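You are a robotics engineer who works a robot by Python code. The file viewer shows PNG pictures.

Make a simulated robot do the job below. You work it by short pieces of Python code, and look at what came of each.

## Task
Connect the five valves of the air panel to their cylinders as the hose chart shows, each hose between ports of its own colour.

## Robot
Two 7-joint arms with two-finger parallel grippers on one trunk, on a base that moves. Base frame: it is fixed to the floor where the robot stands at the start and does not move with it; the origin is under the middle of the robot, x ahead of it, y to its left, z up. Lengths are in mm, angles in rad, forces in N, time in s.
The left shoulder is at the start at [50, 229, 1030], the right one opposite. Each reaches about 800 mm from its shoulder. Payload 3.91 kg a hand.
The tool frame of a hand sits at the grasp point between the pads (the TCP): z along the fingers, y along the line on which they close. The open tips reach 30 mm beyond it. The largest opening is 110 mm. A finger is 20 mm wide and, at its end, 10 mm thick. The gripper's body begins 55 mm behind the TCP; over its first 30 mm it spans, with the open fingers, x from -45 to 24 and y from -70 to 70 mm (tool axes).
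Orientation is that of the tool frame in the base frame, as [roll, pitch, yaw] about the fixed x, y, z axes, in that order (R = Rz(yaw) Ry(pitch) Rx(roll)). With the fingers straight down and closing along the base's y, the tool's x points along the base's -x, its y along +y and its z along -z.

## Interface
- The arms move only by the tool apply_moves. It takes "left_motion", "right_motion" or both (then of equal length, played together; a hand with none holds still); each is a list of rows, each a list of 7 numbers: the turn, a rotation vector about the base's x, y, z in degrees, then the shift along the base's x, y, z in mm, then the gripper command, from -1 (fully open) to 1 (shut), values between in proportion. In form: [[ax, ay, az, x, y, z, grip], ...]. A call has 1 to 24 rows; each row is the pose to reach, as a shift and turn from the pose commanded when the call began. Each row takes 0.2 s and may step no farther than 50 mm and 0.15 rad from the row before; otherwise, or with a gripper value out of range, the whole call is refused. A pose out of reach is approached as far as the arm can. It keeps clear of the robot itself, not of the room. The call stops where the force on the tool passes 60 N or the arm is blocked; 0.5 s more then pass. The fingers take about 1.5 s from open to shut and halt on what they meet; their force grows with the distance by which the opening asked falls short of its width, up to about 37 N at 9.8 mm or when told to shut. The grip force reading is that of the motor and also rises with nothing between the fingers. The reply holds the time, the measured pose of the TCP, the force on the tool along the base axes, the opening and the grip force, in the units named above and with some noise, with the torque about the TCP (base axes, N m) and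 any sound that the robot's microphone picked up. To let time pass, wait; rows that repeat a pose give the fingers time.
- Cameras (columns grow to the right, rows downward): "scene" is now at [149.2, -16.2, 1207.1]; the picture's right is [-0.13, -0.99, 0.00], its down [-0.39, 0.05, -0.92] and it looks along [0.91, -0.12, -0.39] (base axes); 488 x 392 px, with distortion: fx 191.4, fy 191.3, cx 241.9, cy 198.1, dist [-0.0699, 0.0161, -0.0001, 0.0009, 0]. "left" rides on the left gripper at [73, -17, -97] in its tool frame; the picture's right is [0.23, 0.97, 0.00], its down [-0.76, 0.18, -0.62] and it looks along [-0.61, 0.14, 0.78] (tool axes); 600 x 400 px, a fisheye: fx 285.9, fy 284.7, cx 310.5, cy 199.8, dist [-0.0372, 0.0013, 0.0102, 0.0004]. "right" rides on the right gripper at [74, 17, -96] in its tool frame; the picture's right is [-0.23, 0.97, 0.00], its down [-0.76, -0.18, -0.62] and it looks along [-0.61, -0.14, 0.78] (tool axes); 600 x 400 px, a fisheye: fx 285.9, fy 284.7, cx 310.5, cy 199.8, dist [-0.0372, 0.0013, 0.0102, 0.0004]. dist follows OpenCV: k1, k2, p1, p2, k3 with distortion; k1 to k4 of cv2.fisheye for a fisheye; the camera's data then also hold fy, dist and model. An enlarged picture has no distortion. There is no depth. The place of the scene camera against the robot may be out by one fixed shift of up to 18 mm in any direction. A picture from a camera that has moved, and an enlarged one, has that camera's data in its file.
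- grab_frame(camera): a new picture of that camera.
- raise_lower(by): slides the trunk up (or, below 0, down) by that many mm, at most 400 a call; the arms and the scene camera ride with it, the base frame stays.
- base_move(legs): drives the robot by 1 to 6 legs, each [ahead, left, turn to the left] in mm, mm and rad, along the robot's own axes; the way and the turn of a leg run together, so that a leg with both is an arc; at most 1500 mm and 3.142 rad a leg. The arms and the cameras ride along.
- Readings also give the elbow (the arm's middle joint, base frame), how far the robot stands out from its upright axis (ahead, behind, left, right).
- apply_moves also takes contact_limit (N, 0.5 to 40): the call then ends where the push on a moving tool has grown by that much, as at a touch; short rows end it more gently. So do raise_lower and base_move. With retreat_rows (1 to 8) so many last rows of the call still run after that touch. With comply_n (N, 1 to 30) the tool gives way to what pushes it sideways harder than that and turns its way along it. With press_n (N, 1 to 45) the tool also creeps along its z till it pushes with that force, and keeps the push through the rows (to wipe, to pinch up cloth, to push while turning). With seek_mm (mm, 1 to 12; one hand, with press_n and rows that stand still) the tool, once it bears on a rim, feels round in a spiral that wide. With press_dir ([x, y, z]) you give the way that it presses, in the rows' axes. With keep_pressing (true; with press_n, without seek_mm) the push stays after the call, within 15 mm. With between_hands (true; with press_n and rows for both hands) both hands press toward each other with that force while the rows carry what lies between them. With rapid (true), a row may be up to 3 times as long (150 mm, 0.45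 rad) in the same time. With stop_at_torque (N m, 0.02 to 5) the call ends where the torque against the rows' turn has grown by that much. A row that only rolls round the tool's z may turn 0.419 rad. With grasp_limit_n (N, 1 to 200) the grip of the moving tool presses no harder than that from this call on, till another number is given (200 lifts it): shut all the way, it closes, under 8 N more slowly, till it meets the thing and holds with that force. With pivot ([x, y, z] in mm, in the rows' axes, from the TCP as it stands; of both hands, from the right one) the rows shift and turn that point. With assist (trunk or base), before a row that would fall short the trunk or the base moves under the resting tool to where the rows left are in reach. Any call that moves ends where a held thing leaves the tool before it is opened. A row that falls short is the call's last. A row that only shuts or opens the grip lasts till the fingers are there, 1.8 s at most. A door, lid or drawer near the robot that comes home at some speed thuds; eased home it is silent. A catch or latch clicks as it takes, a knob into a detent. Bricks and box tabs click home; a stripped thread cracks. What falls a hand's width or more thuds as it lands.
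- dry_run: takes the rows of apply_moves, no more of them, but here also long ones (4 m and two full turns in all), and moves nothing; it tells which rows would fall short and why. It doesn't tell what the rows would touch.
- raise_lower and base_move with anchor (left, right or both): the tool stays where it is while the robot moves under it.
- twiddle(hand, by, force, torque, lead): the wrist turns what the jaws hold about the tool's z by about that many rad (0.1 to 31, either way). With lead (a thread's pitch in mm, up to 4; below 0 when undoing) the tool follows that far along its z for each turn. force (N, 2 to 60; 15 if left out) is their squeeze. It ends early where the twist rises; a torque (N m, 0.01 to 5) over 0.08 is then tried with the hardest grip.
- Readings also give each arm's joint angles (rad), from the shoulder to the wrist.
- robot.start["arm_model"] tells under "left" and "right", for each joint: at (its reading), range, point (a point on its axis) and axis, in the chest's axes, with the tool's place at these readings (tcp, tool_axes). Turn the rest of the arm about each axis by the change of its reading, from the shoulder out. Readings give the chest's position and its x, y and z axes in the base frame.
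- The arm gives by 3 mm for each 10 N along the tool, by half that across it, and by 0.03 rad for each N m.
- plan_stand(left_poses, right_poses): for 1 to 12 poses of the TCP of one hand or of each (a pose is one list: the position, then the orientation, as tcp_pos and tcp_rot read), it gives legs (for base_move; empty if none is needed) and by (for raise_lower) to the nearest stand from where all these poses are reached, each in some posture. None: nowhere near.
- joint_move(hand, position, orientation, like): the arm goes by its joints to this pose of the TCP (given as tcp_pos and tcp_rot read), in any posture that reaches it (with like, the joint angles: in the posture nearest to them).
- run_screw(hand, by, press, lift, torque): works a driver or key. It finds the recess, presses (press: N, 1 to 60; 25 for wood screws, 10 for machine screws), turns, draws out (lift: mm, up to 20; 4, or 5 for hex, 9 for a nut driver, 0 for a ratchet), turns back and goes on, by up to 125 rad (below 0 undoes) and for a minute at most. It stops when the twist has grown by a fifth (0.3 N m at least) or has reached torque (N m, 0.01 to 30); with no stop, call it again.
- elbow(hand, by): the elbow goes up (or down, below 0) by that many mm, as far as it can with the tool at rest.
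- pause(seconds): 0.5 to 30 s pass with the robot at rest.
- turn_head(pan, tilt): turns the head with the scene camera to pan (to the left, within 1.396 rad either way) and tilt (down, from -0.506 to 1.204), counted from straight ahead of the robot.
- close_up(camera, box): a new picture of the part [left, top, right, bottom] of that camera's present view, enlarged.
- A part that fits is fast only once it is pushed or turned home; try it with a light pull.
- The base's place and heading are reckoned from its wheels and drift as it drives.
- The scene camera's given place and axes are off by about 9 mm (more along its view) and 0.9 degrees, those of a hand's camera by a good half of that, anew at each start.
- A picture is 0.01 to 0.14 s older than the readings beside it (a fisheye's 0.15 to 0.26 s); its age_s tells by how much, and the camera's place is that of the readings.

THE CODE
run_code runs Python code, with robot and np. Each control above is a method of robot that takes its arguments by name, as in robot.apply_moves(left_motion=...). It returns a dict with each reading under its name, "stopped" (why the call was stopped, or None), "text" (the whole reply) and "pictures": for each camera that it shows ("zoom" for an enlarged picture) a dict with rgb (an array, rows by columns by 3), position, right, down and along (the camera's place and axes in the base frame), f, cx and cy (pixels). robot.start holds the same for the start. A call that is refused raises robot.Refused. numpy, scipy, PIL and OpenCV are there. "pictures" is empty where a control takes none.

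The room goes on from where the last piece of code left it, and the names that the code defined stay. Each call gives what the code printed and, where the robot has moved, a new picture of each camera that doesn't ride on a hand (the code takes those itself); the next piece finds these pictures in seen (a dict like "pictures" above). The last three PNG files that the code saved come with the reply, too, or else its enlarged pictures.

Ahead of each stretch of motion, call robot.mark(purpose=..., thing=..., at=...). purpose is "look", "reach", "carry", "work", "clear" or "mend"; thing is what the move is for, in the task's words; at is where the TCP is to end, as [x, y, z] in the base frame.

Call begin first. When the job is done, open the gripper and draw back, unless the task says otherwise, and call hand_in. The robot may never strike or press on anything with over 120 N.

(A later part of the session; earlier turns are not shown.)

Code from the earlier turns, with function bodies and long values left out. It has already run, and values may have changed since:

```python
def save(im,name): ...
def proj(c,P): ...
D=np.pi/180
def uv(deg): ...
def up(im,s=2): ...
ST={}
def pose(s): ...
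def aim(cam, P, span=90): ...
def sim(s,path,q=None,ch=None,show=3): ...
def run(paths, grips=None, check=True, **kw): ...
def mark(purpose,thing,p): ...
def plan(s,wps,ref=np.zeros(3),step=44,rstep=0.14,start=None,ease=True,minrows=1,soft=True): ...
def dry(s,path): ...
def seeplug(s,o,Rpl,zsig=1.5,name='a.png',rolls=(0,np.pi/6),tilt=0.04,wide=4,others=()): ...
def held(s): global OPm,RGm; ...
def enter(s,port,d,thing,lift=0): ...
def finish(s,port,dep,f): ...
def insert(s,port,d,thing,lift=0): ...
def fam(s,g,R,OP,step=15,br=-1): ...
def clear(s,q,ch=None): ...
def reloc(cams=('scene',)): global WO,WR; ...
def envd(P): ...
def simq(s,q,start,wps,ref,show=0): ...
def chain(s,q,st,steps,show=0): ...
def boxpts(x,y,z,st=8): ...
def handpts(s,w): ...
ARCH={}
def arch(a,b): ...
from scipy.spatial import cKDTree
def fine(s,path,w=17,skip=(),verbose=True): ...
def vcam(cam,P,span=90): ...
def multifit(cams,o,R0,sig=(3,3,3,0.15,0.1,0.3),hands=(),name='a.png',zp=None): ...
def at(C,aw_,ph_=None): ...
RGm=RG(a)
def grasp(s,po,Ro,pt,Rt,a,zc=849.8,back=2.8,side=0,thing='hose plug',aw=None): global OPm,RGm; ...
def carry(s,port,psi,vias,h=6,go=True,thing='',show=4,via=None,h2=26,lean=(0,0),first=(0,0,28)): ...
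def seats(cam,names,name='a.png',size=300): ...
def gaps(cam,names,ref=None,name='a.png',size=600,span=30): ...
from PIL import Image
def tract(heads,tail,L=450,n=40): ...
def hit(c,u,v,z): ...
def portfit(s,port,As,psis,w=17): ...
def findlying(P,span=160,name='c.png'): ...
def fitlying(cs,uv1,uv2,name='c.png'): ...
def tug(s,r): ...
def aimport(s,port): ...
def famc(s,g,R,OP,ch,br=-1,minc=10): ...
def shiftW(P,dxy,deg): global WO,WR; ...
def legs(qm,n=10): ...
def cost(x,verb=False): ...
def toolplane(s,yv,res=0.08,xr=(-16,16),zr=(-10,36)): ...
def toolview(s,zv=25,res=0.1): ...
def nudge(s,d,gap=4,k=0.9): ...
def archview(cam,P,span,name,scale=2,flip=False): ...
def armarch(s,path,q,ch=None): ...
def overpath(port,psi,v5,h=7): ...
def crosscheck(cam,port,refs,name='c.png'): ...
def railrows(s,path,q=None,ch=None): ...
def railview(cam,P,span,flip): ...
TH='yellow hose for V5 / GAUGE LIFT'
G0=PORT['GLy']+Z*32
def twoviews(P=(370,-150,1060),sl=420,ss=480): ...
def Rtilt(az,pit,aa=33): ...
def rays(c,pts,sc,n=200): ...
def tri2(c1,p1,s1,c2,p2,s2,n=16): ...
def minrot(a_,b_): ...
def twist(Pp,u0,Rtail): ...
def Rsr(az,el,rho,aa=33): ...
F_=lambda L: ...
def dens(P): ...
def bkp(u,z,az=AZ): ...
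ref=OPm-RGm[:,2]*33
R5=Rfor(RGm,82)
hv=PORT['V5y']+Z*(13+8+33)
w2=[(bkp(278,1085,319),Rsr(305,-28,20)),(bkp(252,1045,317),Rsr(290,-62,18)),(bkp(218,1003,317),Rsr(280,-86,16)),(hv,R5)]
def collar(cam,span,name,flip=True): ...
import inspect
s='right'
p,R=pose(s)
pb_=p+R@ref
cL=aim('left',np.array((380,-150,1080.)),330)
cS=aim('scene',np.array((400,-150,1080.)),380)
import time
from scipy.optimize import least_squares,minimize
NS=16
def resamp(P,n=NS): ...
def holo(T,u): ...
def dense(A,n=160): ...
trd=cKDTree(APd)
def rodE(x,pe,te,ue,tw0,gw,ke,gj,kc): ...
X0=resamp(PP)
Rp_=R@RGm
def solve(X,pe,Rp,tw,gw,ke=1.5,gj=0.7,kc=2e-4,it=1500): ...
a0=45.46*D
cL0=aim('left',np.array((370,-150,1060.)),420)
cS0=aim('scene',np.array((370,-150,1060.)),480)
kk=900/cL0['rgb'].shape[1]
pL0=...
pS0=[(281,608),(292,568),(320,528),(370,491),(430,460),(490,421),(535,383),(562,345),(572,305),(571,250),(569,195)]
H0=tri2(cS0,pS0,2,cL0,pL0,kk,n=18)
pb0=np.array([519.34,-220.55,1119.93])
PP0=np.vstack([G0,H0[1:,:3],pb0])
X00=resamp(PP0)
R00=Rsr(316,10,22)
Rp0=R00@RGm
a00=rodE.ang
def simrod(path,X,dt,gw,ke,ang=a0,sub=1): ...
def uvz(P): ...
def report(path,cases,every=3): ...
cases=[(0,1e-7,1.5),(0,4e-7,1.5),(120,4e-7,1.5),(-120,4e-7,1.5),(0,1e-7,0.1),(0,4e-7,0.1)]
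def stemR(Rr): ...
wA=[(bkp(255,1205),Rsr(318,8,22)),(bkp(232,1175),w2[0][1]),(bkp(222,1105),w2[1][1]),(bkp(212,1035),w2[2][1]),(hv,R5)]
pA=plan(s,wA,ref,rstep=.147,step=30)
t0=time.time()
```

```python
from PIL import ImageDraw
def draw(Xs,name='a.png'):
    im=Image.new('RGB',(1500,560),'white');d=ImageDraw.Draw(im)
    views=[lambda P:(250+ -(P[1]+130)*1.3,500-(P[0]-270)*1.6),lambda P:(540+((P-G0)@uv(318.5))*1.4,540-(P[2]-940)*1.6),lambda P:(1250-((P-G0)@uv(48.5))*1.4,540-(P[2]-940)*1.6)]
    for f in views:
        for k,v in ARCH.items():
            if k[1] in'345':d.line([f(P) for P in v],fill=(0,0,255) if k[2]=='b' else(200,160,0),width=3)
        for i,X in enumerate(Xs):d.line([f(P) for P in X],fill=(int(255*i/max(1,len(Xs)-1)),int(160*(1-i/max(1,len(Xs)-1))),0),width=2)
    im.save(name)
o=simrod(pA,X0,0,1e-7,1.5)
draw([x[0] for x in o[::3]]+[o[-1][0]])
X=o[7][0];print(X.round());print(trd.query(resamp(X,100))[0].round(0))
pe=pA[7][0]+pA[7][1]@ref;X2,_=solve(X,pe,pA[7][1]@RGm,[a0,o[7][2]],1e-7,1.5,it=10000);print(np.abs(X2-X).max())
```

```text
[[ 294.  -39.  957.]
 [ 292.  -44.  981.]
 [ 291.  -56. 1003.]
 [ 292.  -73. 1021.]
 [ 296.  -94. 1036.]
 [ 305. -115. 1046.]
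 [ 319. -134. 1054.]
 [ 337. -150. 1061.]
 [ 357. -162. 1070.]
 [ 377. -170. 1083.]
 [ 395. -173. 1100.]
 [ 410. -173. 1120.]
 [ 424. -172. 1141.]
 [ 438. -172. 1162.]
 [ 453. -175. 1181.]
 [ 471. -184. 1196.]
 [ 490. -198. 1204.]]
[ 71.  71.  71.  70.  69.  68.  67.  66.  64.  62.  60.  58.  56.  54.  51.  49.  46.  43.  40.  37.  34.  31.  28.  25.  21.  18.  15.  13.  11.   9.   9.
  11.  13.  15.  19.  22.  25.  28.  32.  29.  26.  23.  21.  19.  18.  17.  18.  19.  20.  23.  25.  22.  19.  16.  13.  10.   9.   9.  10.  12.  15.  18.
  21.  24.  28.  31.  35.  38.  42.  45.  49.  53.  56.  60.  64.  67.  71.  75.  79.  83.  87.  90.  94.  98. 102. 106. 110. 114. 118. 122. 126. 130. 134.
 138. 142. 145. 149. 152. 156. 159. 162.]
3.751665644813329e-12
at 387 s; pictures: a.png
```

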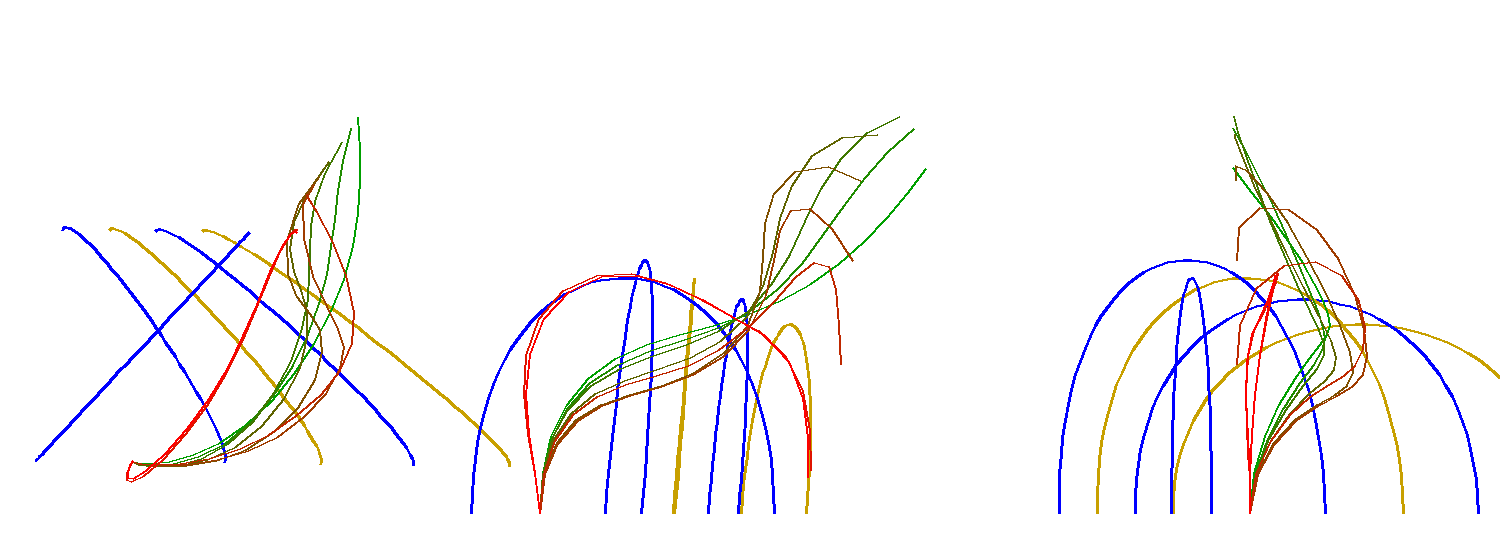

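```python
c=aim('left',np.array((365,-180,1083.)),110);Image.fromarray(c['rgb'][::-1,::-1]).resize((900,900),Image.LANCZOS).save('a.png')
c=aim('scene',np.array((355,-170,1080.)),130);save(up(c['rgb'],2),'b.png')
```

```text
at 387 s; pictures: a.png, b.png
```

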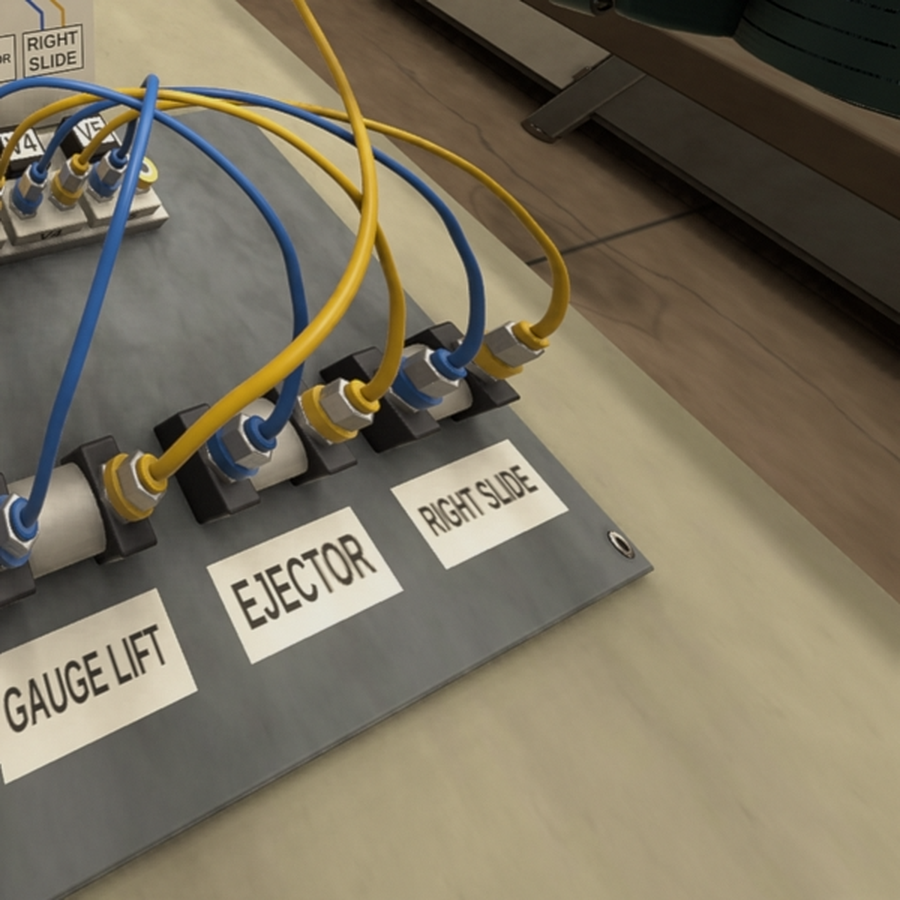

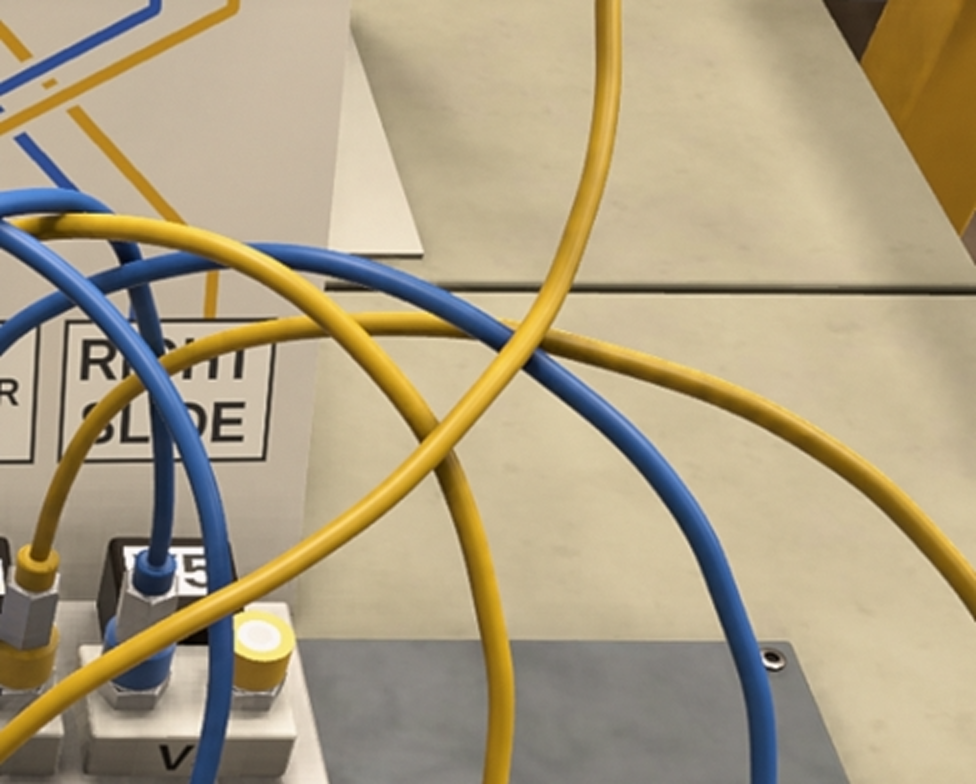

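```python
SS={'V3b':[(368,760),(385,710),(399,650),(404,590),(398,530),(380,475),(345,422),(300,387),(250,362),(200,352),(160,360),(120,388),(97,430),(93,480),(104,550)],
'V3y':[(524,765),(540,720),(553,660),(550,590),(535,530),(505,470),(465,427),(410,392),(350,377),(300,377),(245,388),(205,418),(182,465),(173,550)],
'V4b':[(672,765),(692,720),(695,650),(678,580),(645,520),(590,465),(530,422),(470,397),(420,392),(360,400),(300,422),(260,465),(243,510),(237,550)],
'V4y':[(829,765),(850,720),(852,660),(825,600),(780,540),(720,488),(640,453),(570,435),(500,427),(430,432),(380,447),(335,485),(312,520),(303,550)]}
LL={'V3b':[(378,280),(364,300),(357,330),(359,365),(370,400),(395,432),(425,460),(460,480),(495,488),(530,478),(555,452),(567,420)],
'V3y':[(316,298),(304,320),(298,350),(303,380),(320,415),(350,447),(390,470),(440,479),(490,478),(520,462),(537,440),(543,422)],
'V4b':[(265,320),(254,340),(251,365),(262,400),(290,430),(330,458),(380,477),(420,482),(460,478),(490,462),(513,437)],
'V4y':[(213,338),(203,355),(203,375),(220,405),(250,435),(290,455),(340,470),(400,479),(440,478),(470,462),(490,440)]}
from scipy.interpolate import CubicSpline
def dens2(pts,n=300):
    pts=np.array(pts,float);t=np.r_[0,np.cumsum(np.linalg.norm(np.diff(pts,axis=0),axis=1))];return CubicSpline(t,pts)(np.linspace(0,t[-1],n))
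ARCH2=dict(ARCH)
for k in SS:
    A0=resamp(ARCH[k],40);tt=np.linspace(0,1,41);B=np.array([np.sin(np.pi*j*tt) for j in range(1,5)]).T
    tS=cKDTree(dens2(SS[k],1500)/2);tL=cKDTree(dens2(LL[k],1500))
    def res(c_):
        A=A0+B@c_.reshape(4,3);ln=np.linalg.norm(np.diff(A,axis=0),axis=1)
        return np.r_[tS.query(proj(cS,A[1:-1]))[0]*1.0,tL.query(proj(cL,A[1:-1]))[0]*0.7,(ln-ln.mean())*0.5,c_*0.05]
    r_=least_squares(res,np.zeros(12),diff_step=None,x_scale=1,jac='3-point',loss='soft_l1')
    A=A0+B@r_.x.reshape(4,3);ARCH2[k]=A;print(k,'rms',np.sqrt((r_.fun[:78]**2).mean()).round(2),'top',A[np.argmax(A[:,2])].round(),'len',np.linalg.norm(np.diff(A,axis=0),axis=1).sum().round(),'dist to held',cKDTree(resamp(A,300)).query(resamp(X0,300))[0].min().round(1))
```

```text
V3b rms 0.51 top [ 413.  -58. 1092.] len 402.0 dist to held 19.1
V3y rms 0.57 top [ 390. -118. 1094.] len 404.0 dist to held 3.9
V4b rms 0.52 top [ 389. -164. 1085.] len 405.0 dist to held 3.7
V4y rms 0.57 top [ 378. -232. 1068.] len 401.0 dist to held 29.1
at 387 s; pictures: none, as the robot has not moved
```

```python
APd=np.vstack([dense(ARCH2[k],260) for k in('V3b','V3y','V4b','V4y','V5b')]);trd=cKDTree(APd)
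X0o=X0.copy();X0=X0o+np.sin(np.linspace(0,np.pi,NS+1))[:,None]*np.array([-3,-2,8.])
ARCHo=ARCH;ARCH=ARCH2
for ke in(1.5,0.1):
 for gw in(0.5e-7,2e-7,5e-7,1e-6):
  for dt in(-120,0,120):
    X,an_=solve(X0,pb_,Rp_,[a0-dt*D,a0],gw,ke)
    print(ke,gw,dt,'rms',np.sqrt(((X-X0o)**2).sum(1).mean()).round(1),'mid',X[8].round(),X0o[8].round(),'th',(rodE.th/D).round()[[0,1,-3,-2,-1]])
draw([X0o,X])
```

```text
1.5 5e-08 -120 rms 20.7 mid [ 343. -144. 1101.] [ 349. -166. 1076.] th [ 5.  9. 10. 10.  7.]
1.5 5e-08 0 rms 17.8 mid [ 341. -150. 1098.] [ 349. -166. 1076.] th [ 7. 10.  9. 10.  6.]
1.5 5e-08 120 rms 16.3 mid [ 340. -154. 1096.] [ 349. -166. 1076.] th [ 7. 11.  9.  9.  6.]
1.5 2e-07 -120 rms 13.1 mid [ 344. -154. 1091.] [ 349. -166. 1076.] th [ 6. 11.  9.  8.  4.]
1.5 2e-07 0 rms 11.9 mid [ 342. -158. 1090.] [ 349. -166. 1076.] th [ 7. 12.  8.  8.  5.]
1.5 2e-07 120 rms 11.3 mid [ 341. -160. 1089.] [ 349. -166. 1076.] th [ 8. 13.  8.  7.  5.]
1.5 5e-07 -120 rms 7.0 mid [ 344. -163. 1083.] [ 349. -166. 1076.] th [ 8. 13.  7.  6.  3.]
1.5 5e-07 0 rms 7.4 mid [ 343. -165. 1082.] [ 349. -166. 1076.] th [ 9. 14.  7.  6.  3.]
1.5 5e-07 120 rms 7.9 mid [ 342. -167. 1081.] [ 349. -166. 1076.] th [10. 14.  7.  6.  3.]
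1.5 1e-06 -120 rms 7.8 mid [ 342. -170. 1080.] [ 349. -166. 1076.] th [10. 16.  7.  6.  2.]
1.5 1e-06 0 rms 8.3 mid [ 341. -170. 1080.] [ 349. -166. 1076.] th [11. 16.  7.  6.  3.]
1.5 1e-06 120 rms 8.8 mid [ 341. -170. 1080.] [ 349. -166. 1076.] th [11. 16.  7.  6.  3.]
0.1 5e-08 -120 rms 63.2 mid [ 358.  -87. 1129.] [ 349. -166. 1076.] th [ 1.  4.  2.  4. 54.]
0.1 5e-08 0 rms 48.7 mid [ 342. -113. 1125.] [ 349. -166. 1076.] th [ 3.  6.  3.  4. 43.]
0.1 5e-08 120 rms 41.0 mid [ 338. -126. 1120.] [ 349. -166. 1076.] th [ 4.  7.  5.  4. 37.]
0.1 2e-07 -120 rms 65.5 mid [ 364.  -80. 1126.] [ 349. -166. 1076.] th [ 1.  3.  3.  5. 53.]
0.1 2e-07 0 rms 40.4 mid [ 338. -126. 1119.] [ 349. -166. 1076.] th [ 4.  7.  4.  4. 35.]
0.1 2e-07 120 rms 31.6 mid [ 335. -139. 1111.] [ 349. -166. 1076.] th [ 5.  9.  5.  4. 28.]
0.1 5e-07 -120 rms 8.4 mid [ 343. -166. 1081.] [ 349. -166. 1076.] th [ 8. 14.  5.  3.  8.]
0.1 5e-07 0 rms 8.9 mid [ 341. -166. 1081.] [ 349. -166. 1076.] th [ 9. 14.  5.  3.  8.]
0.1 5e-07 120 rms 9.6 mid [ 340. -166. 1081.] [ 349. -166. 1076.] th [ 9. 14.  5.  3.  9.]
0.1 1e-06 -120 rms 9.3 mid [ 341. -171. 1079.] [ 349. -166. 1076.] th [10. 16.  5.  3.  7.]
0.1 1e-06 0 rms 9.5 mid [ 340. -171. 1079.] [ 349. -166. 1076.] th [11. 16.  5.  3.  7.]
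0.1 1e-06 120 rms 10.0 mid [ 339. -170. 1079.] [ 349. -166. 1076.] th [11. 16.  5.  3.  8.]
at 387 s; pictures: a.png
```

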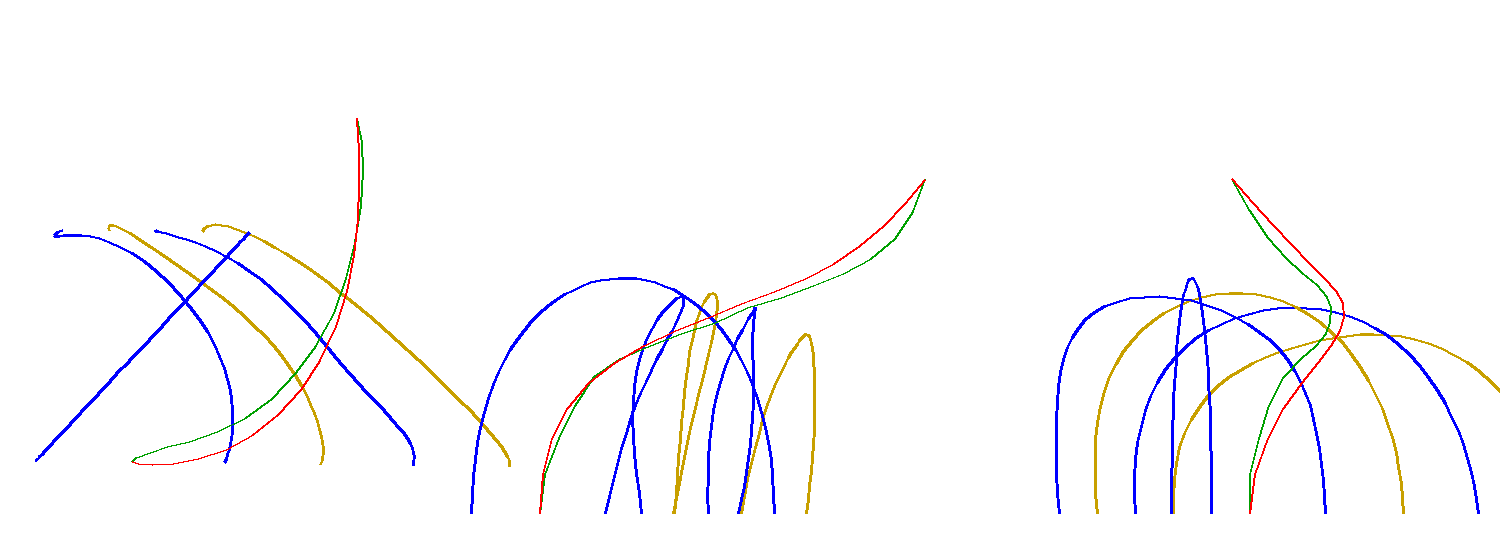

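```python
cases=[(0,3e-7,1.5),(0,6e-7,1.5),(120,6e-7,1.5),(-120,6e-7,1.5),(0,5e-7,0.2)]
RA=Rsr(318,8,22)
W={'A':[(bkp(255,1205),RA),(bkp(232,1175),w2[0][1]),(bkp(222,1105),w2[1][1]),(bkp(212,1035),w2[2][1]),(hv,R5)],
'B':[(bkp(265,1235),RA),(bkp(255,1195),w2[0][1]),(bkp(232,1110),w2[1][1]),(bkp(212,1035),w2[2][1]),(hv,R5)],
'C':[(bkp(290,1200,310),Rsr(305,8,22)),(bkp(275,1160,308),w2[0][1]),(bkp(240,1100,312),w2[1][1]),(bkp(212,1035,316),w2[2][1]),(hv,R5)]}
for k,w in W.items():
    pA=plan(s,w,ref,rstep=.147,step=30);print(k,len(pA));o=report(pA,cases)
```

```text
A 24
(0, 3e-07, 1.5) v [-55, -29, 3, 17, 26, 30, 19, 4] end [2, 1, 0, 3, 6, 7, 6, 1] final top [  87.    6. 1117.] tw 58
(0, 6e-07, 1.5) v [-60, -45, 2, 22, 34, 40, 26, 5] end [1, 2, 1, 4, 7, 7, 6, 1] final top [  86.    8. 1116.] tw 58
(120, 6e-07, 1.5) v [-61, -51, -12, 24, 44, 47, 41, 14] end [1, 3, 3, 4, 6, 7, 6, 1] final top [ 112.   14. 1116.] tw 54
(-120, 6e-07, 1.5) v [-58, -30, 16, 21, 25, 26, 10, -2] end [0, 0, 2, 5, 7, 8, 6, 1] final top [  86.    0. 1117.] tw 61
(0, 5e-07, 0.2) v [-59, -47, -4, 22, 38, 49, 33, 8] end [2, 7, 5, 12, 19, 23, 20, 3] final top [  85.   12. 1117.] tw 59
B 24
(0, 3e-07, 1.5) v [-52, -17, 4, 13, 22, 28, 19, 4] end [2, 1, 6, 9, 10, 8, 6, 1] final top [  87.    6. 1117.] tw 58
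(0, 6e-07, 1.5) v [-57, -27, 4, 16, 28, 38, 26, 5] end [1, 3, 7, 10, 10, 9, 6, 1] final top [  86.    8. 1116.] tw 58
(120, 6e-07, 1.5) v [-58, -32, 0, 17, 35, 44, 40, 14] end [1, 3, 7, 10, 10, 8, 6, 1] final top [ 112.   14. 1116.] tw 54
(-120, 6e-07, 1.5) v [-55, -17, 8, 15, 22, 25, 10, -2] end [0, 2, 7, 10, 11, 9, 6, 1] final top [  86.    0. 1117.] tw 61
(0, 5e-07, 0.2) v [-57, -25, 2, 15, 31, 46, 33, 11] end [2, 8, 19, 25, 28, 26, 20, 4] final top [  85.   12. 1117.] tw 59
C 25
(0, 3e-07, 1.5) v [-55, -35, -19, -12, -11, 3, 11, 4, 5] end [3, 1, 2, 5, 7, 7, 6, 2, 0] final top [  87.    6. 1117.] tw 58
(0, 6e-07, 1.5) v [-59, -46, -22, -10, -10, 8, 18, 7, 8] end [1, 2, 3, 6, 7, 8, 7, 2, 0] final top [  86.    8. 1116.] tw 58
(120, 6e-07, 1.5) v [-61, -51, -34, -15, -9, 16, 34, 19, 16] end [2, 2, 4, 6, 7, 8, 7, 2, 0] final top [ 112.   14. 1116.] tw 54
(-120, 6e-07, 1.5) v [-56, -35, -9, -5, -10, 1, 4, -3, 0] end [1, 2, 4, 6, 7, 8, 7, 2, 1] final top [  86.    0. 1117.] tw 61
(0, 5e-07, 0.2) v [-59, -43, -23, -12, -9, 13, 26, 3, 11] end [4, 5, 11, 18, 21, 23, 22, 8, 3] final top [  85.   12. 1117.] tw 59
at 387 s; pictures: none, as the robot has not moved
```

```python
ARCH=ARCH2
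wA=W['A'];pA=plan(s,wA,ref,rstep=.147,step=30)
q_=sim(s,pA,show=2);armarch(s,pA,np.array(ST['right_joint angles']));railrows(s,pA);dry(s,pA)
for i,(pp,RR) in enumerate(pA):print(i,pp.round(),uvz(pp+RR@ref).round(),stemR(RR))
```

```text
Traceback (most recent call last):
  File "code236", line 3, in <module>
    q_=sim(s,pA,show=2);armarch(s,pA,np.array(ST['right_joint angles']));railrows(s,pA);dry(s,pA)
  File "code24", line 25, in sim
    q,ep,er,pts=ik(s,p-ch,R,q);e,el=clear(s,q,ch);bad=max(bad,ep,er*100)
                                    ~~~~~^^^^^^^^
  File "code61", line 5, in clear
    gb=p+np.array([[x,y,-70] for x in(-12,10) for y in(-55,55)]+[[x,y,-100] for x in(-12,12) for y in(-55,55)]+[[-32,0,-72],[-32,0,-100],[76,-20*SG[s],-103]])@R.T
                                                                                                                                                 ~~^^^
TypeError: 'int' object is not subscriptable
at 387 s; pictures: none, as the robot has not moved
```

```python
import dis,types,re
mine=set('NS LH KE0 SG W X0 X0o AP an tr_ H_ PP cases o x args a0 SS LL B tt tS tL res A A0 draw solve report dense dens2 holo resamp uvz stemR RA cL cS pS pL H0 kk E g dx t0 X k w h dd j rel c APd trd rodE simrod Rp_ X00 R00 Rp0 a00 pb0 PP0 cL0 cS0 pL0 pS0 wA pA X2 pe an_ r_ gw dt ke fn pp RR time minimize least_squares CubicSpline ImageDraw ARCH2 ARCHo r p R s q_ i'.split())
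def gl(co):
    o_={i.argval for i in dis.get_instructions(co) if i.opname in('LOAD_GLOBAL','LOAD_NAME')}
    for k_ in co.co_consts:
        if isinstance(k_,types.CodeType):o_|=gl(k_)
    return o_
for n_,f_ in list(globals().items()):
    if isinstance(f_,types.FunctionType) and f_.__code__.co_filename.startswith('code'):
        num=int(re.sub(r'\D','',f_.__code__.co_filename))
        if num<226:
            cl=gl(f_.__code__)&mine
            if cl:print(n_,f_.__code__.co_filename,cl)
import linecache
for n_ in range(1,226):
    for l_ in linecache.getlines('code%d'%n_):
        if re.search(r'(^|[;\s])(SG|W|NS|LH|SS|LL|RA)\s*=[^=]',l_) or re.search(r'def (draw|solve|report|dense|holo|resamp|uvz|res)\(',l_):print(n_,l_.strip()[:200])
```

```text
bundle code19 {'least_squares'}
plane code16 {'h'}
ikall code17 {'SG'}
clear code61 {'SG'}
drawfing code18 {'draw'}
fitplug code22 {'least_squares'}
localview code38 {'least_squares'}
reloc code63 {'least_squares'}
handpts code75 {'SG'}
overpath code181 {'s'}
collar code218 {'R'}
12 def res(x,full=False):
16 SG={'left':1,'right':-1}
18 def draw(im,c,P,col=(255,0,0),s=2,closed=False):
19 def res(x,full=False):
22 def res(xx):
at 387 s; pictures: none, as the robot has not moved
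```

```python
drawrod=draw
src=''.join(linecache.getlines('code18'));m_=re.search(r'def draw\(.*?\n(?=\S)',src,re.S);print(m_.group(0));exec(m_.group(0))
src=inspect.getsource(rodE).replace('*SG','');exec(src)
SG={'left':1,'right':-1}
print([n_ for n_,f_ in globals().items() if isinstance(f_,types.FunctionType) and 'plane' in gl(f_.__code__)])
q_=sim(s,pA,show=2);armarch(s,pA,np.array(ST['right_joint angles']));railrows(s,pA);dry(s,pA)
for i,(pp,RR) in enumerate(pA):print(i,pp.round(),uvz(pp+RR@ref).round(),stemR(RR))
```

```text
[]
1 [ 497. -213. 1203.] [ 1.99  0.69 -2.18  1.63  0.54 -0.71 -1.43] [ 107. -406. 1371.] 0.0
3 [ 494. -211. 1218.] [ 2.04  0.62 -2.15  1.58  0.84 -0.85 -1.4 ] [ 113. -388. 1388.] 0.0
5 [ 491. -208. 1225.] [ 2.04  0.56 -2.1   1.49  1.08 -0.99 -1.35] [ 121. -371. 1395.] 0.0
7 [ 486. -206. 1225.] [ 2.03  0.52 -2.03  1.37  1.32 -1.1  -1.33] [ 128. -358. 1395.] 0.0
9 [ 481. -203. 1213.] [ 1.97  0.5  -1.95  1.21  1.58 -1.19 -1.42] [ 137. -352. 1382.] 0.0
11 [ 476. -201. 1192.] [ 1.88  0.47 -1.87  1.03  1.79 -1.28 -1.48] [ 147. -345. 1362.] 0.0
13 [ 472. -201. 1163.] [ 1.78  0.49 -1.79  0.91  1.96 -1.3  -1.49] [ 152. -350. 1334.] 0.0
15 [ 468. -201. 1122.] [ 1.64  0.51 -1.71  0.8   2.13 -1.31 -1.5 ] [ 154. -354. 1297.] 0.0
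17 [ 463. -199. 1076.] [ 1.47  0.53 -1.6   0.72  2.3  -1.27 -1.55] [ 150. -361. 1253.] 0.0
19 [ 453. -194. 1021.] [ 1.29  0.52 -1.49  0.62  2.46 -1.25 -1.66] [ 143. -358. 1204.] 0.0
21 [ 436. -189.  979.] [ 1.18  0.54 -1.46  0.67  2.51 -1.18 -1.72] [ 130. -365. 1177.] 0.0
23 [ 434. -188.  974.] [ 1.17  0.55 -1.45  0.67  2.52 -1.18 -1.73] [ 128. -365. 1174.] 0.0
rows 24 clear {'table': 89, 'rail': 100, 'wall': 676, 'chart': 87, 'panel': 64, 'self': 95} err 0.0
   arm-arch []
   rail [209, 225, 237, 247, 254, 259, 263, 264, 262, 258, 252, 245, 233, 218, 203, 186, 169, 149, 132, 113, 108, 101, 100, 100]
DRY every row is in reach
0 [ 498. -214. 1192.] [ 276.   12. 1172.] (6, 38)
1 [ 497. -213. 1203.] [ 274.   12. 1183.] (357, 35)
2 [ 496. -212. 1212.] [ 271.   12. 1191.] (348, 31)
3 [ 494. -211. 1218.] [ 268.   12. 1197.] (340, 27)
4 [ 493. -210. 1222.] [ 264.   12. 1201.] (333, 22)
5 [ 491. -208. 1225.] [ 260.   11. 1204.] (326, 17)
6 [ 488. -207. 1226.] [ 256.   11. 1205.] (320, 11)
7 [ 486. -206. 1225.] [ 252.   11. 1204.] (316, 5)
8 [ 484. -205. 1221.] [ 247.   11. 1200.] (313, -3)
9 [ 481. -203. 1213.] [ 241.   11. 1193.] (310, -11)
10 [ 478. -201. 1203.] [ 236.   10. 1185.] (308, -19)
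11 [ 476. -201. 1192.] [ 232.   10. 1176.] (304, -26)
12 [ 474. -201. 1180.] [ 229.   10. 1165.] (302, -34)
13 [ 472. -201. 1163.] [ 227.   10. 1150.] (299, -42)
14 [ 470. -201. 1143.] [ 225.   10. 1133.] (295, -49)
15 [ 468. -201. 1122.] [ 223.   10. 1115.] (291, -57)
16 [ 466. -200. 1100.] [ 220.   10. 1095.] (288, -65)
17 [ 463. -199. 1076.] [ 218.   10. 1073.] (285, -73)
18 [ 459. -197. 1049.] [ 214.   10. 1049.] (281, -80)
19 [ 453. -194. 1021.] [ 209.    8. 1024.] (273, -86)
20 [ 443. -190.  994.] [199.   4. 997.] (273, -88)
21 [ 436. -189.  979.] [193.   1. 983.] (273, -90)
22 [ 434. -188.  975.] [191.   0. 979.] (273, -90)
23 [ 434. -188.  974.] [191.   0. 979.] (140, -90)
at 387 s; pictures: scene
```

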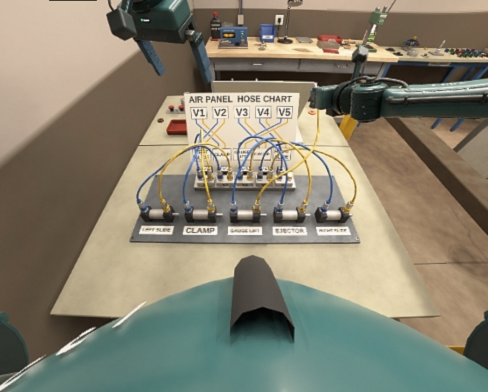

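```python
p10=plan(s,wA[:2],ref,rstep=.14,step=30);print(len(p10))
mark('carry',TH,p10[-1][0])
r=run({s:p10})
p,R=pose(s);pb_=p+R@ref
collar('right',70,'a.png')
c=aim('left',np.array((390,-130,1110.)),330);Image.fromarray(c['rgb'][::-1,::-1]).resize((900,900),Image.LANCZOS).save('b.png')
c=aim('scene',np.array((400,-130,1100.)),450);save(up(c['rgb'],2),'c.png')
```

```text
15
right t 389.9 tcp [ 474.3 -198.4 1193.1] F [-0.6  0.4  0.6] w 17.1 gf 37.1 q [ 1.86  0.48 -1.82  1.03  1.76 -1.31 -1.46] el [ 147. -348. 1355.] ch [-175.7    7.8 1280.9] stop None
  >> right joints allow a turn about the tool's z of: [4.538, -1.396]
   err [-1.2  2.2  1.3] [-0.06  0.02 -0.26]
at 390 s; pictures: scene, a.png, b.png, c.png
```

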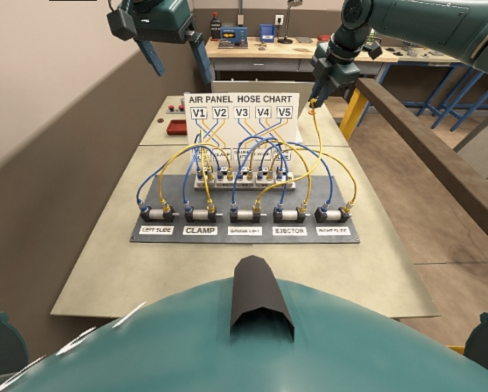

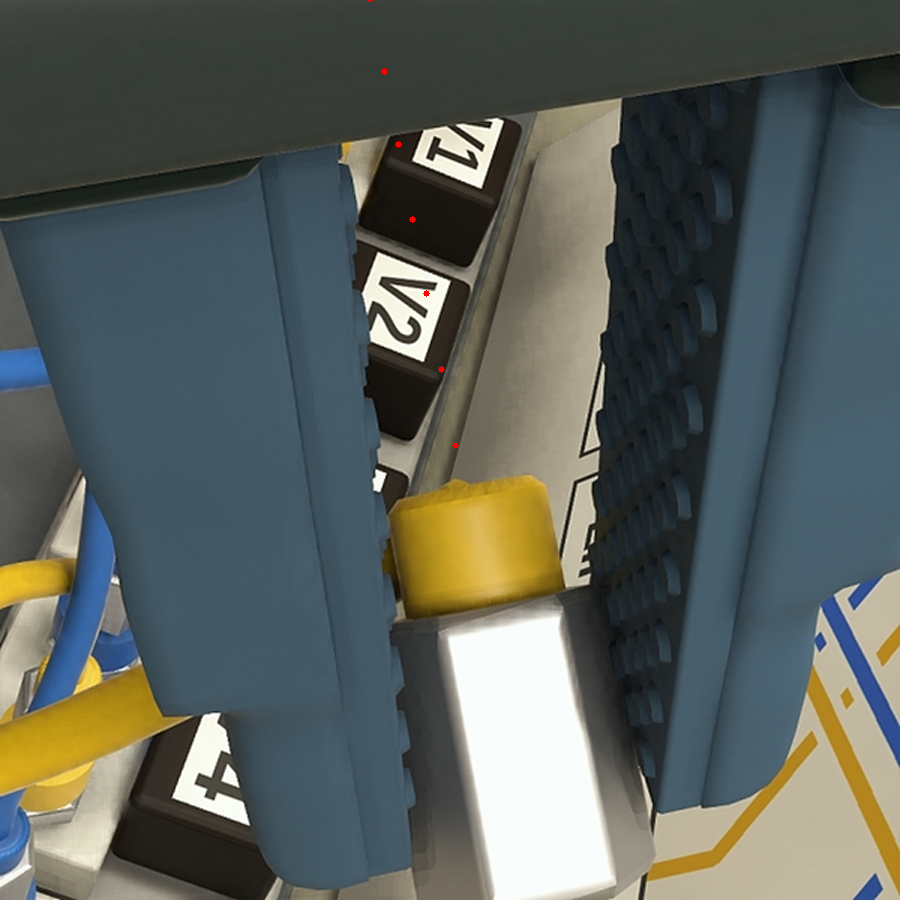

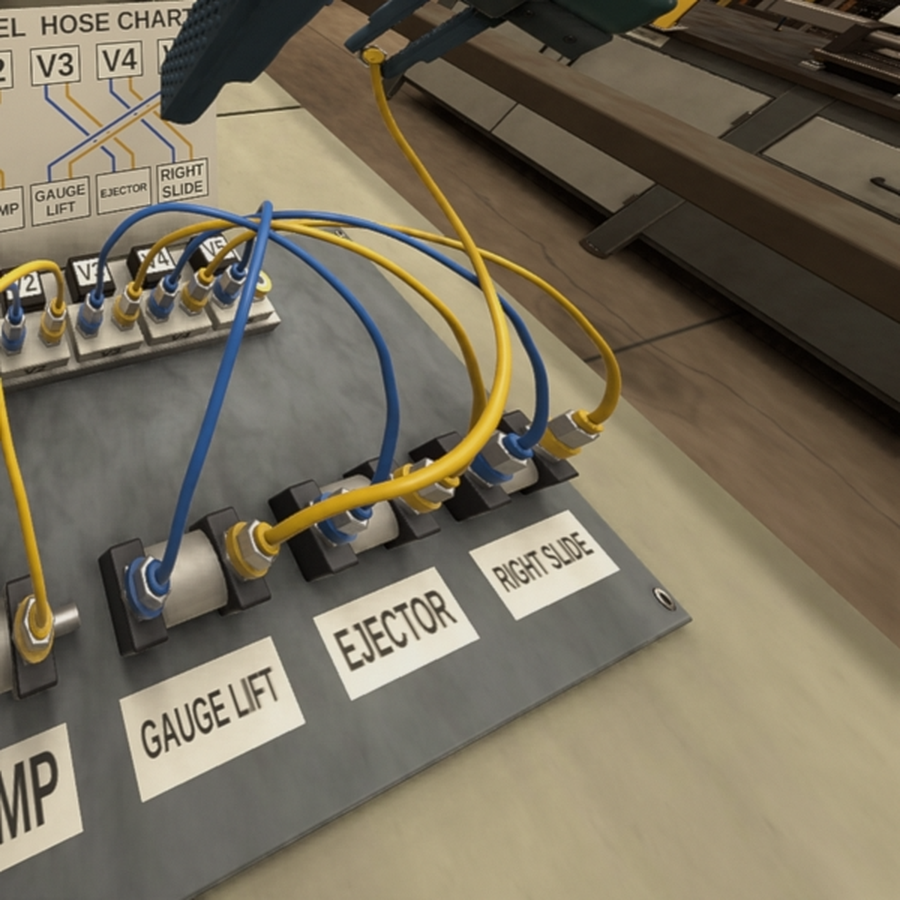

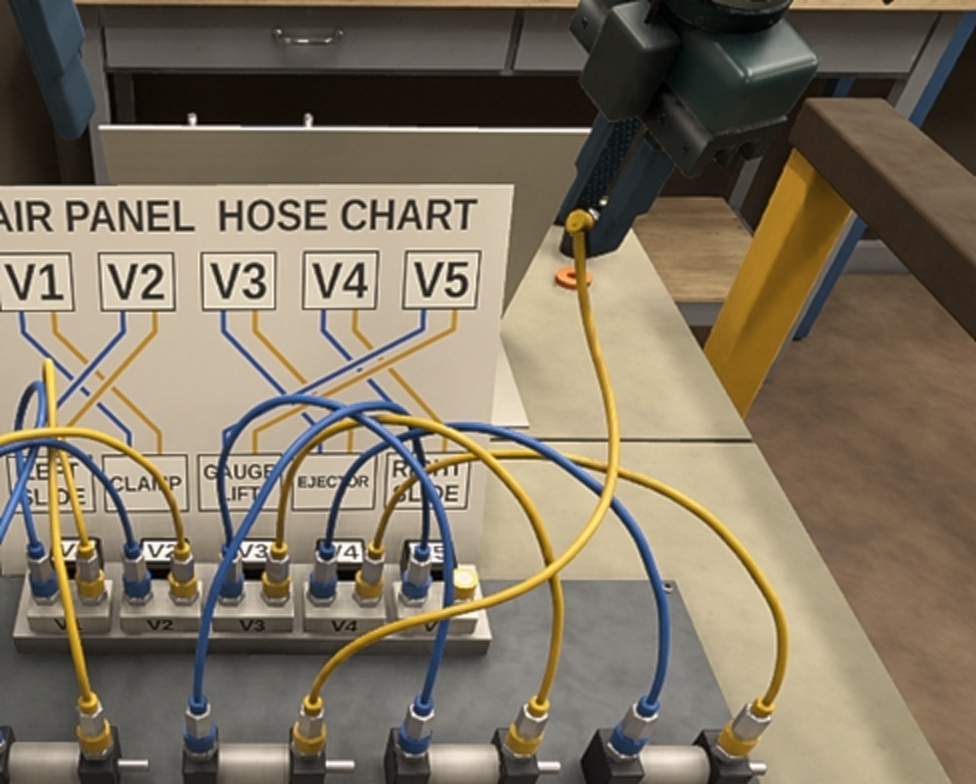

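```python
cL1=aim('left',np.array((390,-130,1110.)),330);cS1=aim('scene',np.array((400,-130,1100.)),450)
kk=900/cL1['rgb'].shape[1];print(proj(cS1,np.array([G0,pb_]))*2,900-proj(cL1,np.array([G0,pb_]))*kk)
pL1=900-np.array([(272,537),(300,521),(345,502),(400,487),(445,470),(478,440),(499,400),(504,355),(495,305),(474,255),(445,205),(412,157),(388,115),(378,85),(374,58)],float)
pS1=[(314,703),(322,678),(350,648),(400,625),(460,608),(515,592),(560,565),(595,522),(612,470),(610,410),(598,350),(585,300),(580,260),(580,225)]
H1=tri2(cS1,pS1,2,cL1,pL1,kk,n=20)
for h_ in H1:print(h_.round(1),uvz(h_[:3]).round())
PP1=np.vstack([G0,H1[1:-1,:3],pb_]);print(np.linalg.norm(np.diff(PP1,axis=0),axis=1).sum())
X1=resamp(PP1);Rp1=R@RGm
rodE(X1[1:-1].ravel(),pb_,Rp1[:,2],Rp1[:,0],[0,a0],1e-7,1,.7,0);print('ang',rodE.ang/D,(rodE.th/D).round())
print(np.diff(X1,axis=0)[-4:]/25)
```

```text
[[313.44 700.3 ]
 [572.78 218.85]] [[271.38 539.2 ]
 [372.6   56.67]]
[293.7 -39.9 953.9   1.8] [  0.  -0. 954.]
[295.2 -45.2 984.2   0.2] [  5.  -3. 984.]
[ 295.6  -58.5 1006.4    0.3] [  14.  -13. 1006.]
[ 293.9  -74.6 1022.     0.2] [  23.  -26. 1022.]
[ 292.6  -91.7 1033.2    0.1] [  34.  -40. 1033.]
[ 292.5 -109.4 1040.7    0. ] [  45.  -53. 1041.]
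[ 295.4 -127.9 1045.     0. ] [  60.  -65. 1045.]
[ 300.4 -146.7 1047.9    0.1] [  76.  -76. 1048.]
[ 308.  -164.5 1052.9    0. ] [  94.  -84. 1053.]
[ 318.9 -180.2 1059.2    0.3] [ 112.  -89. 1059.]
[ 333.1 -193.4 1067.4    0. ] [ 131.  -89. 1067.]
[ 350.1 -203.3 1076.     0.2] [ 151.  -86. 1076.]
[ 368.8 -208.3 1085.4    0.1] [ 168.  -77. 1085.]
[ 388.2 -209.6 1095.2    0.2] [ 183.  -65. 1095.]
[ 408.6 -210.2 1104.6    0.2] [ 199.  -52. 1105.]
[ 427.3 -207.1 1115.     0.1] [ 211.  -37. 1115.]
[ 442.1 -201.6 1127.7    0.2] [ 219.  -23. 1128.]
[ 454.  -195.5 1142.     0.2] [ 223.  -11. 1142.]
[ 464.7 -191.2 1157.     0.1] [ 229.   -1. 1157.]
[ 474.1 -188.8 1172.4    0.3] [ 234.    8. 1172.]
406.42609110285264
ang 31.36665192227643 [ 11.  18.  17.  13.  15.  14.  11.  15.  14.  16.  14.   4.  13.  16.   9.  13. 117.]
[[0.86 0.17 0.51]
 [0.69 0.31 0.68]
 [0.59 0.26 0.79]
 [0.39 0.35 0.87]]
at 390 s; pictures: 1957_zoom.png, 1959_zoom.png
```

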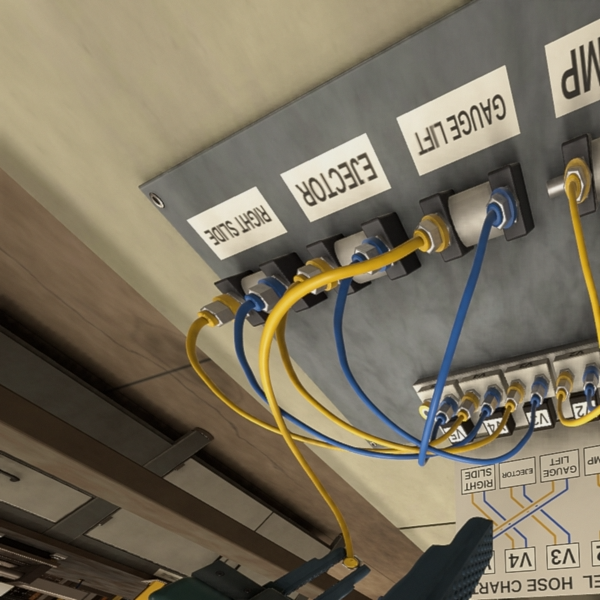

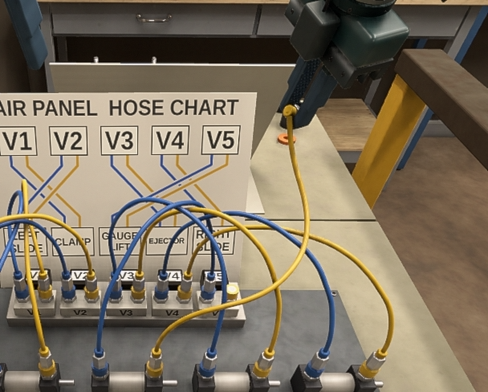

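```python
collar('left',70,'a.png');collar('scene',70,'b.png',flip=False)
save(up(robot.start['pictures']['scene']['rgb'],2),'c.png')
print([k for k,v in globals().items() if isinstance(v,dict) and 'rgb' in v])
```

```text
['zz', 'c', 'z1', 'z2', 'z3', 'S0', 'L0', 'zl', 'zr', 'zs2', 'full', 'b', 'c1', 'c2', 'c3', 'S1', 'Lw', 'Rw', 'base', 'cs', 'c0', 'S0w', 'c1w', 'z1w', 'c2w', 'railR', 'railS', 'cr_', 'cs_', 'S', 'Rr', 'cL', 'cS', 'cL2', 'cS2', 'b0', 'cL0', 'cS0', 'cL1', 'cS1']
at 390 s; pictures: a.png, b.png, c.png
```

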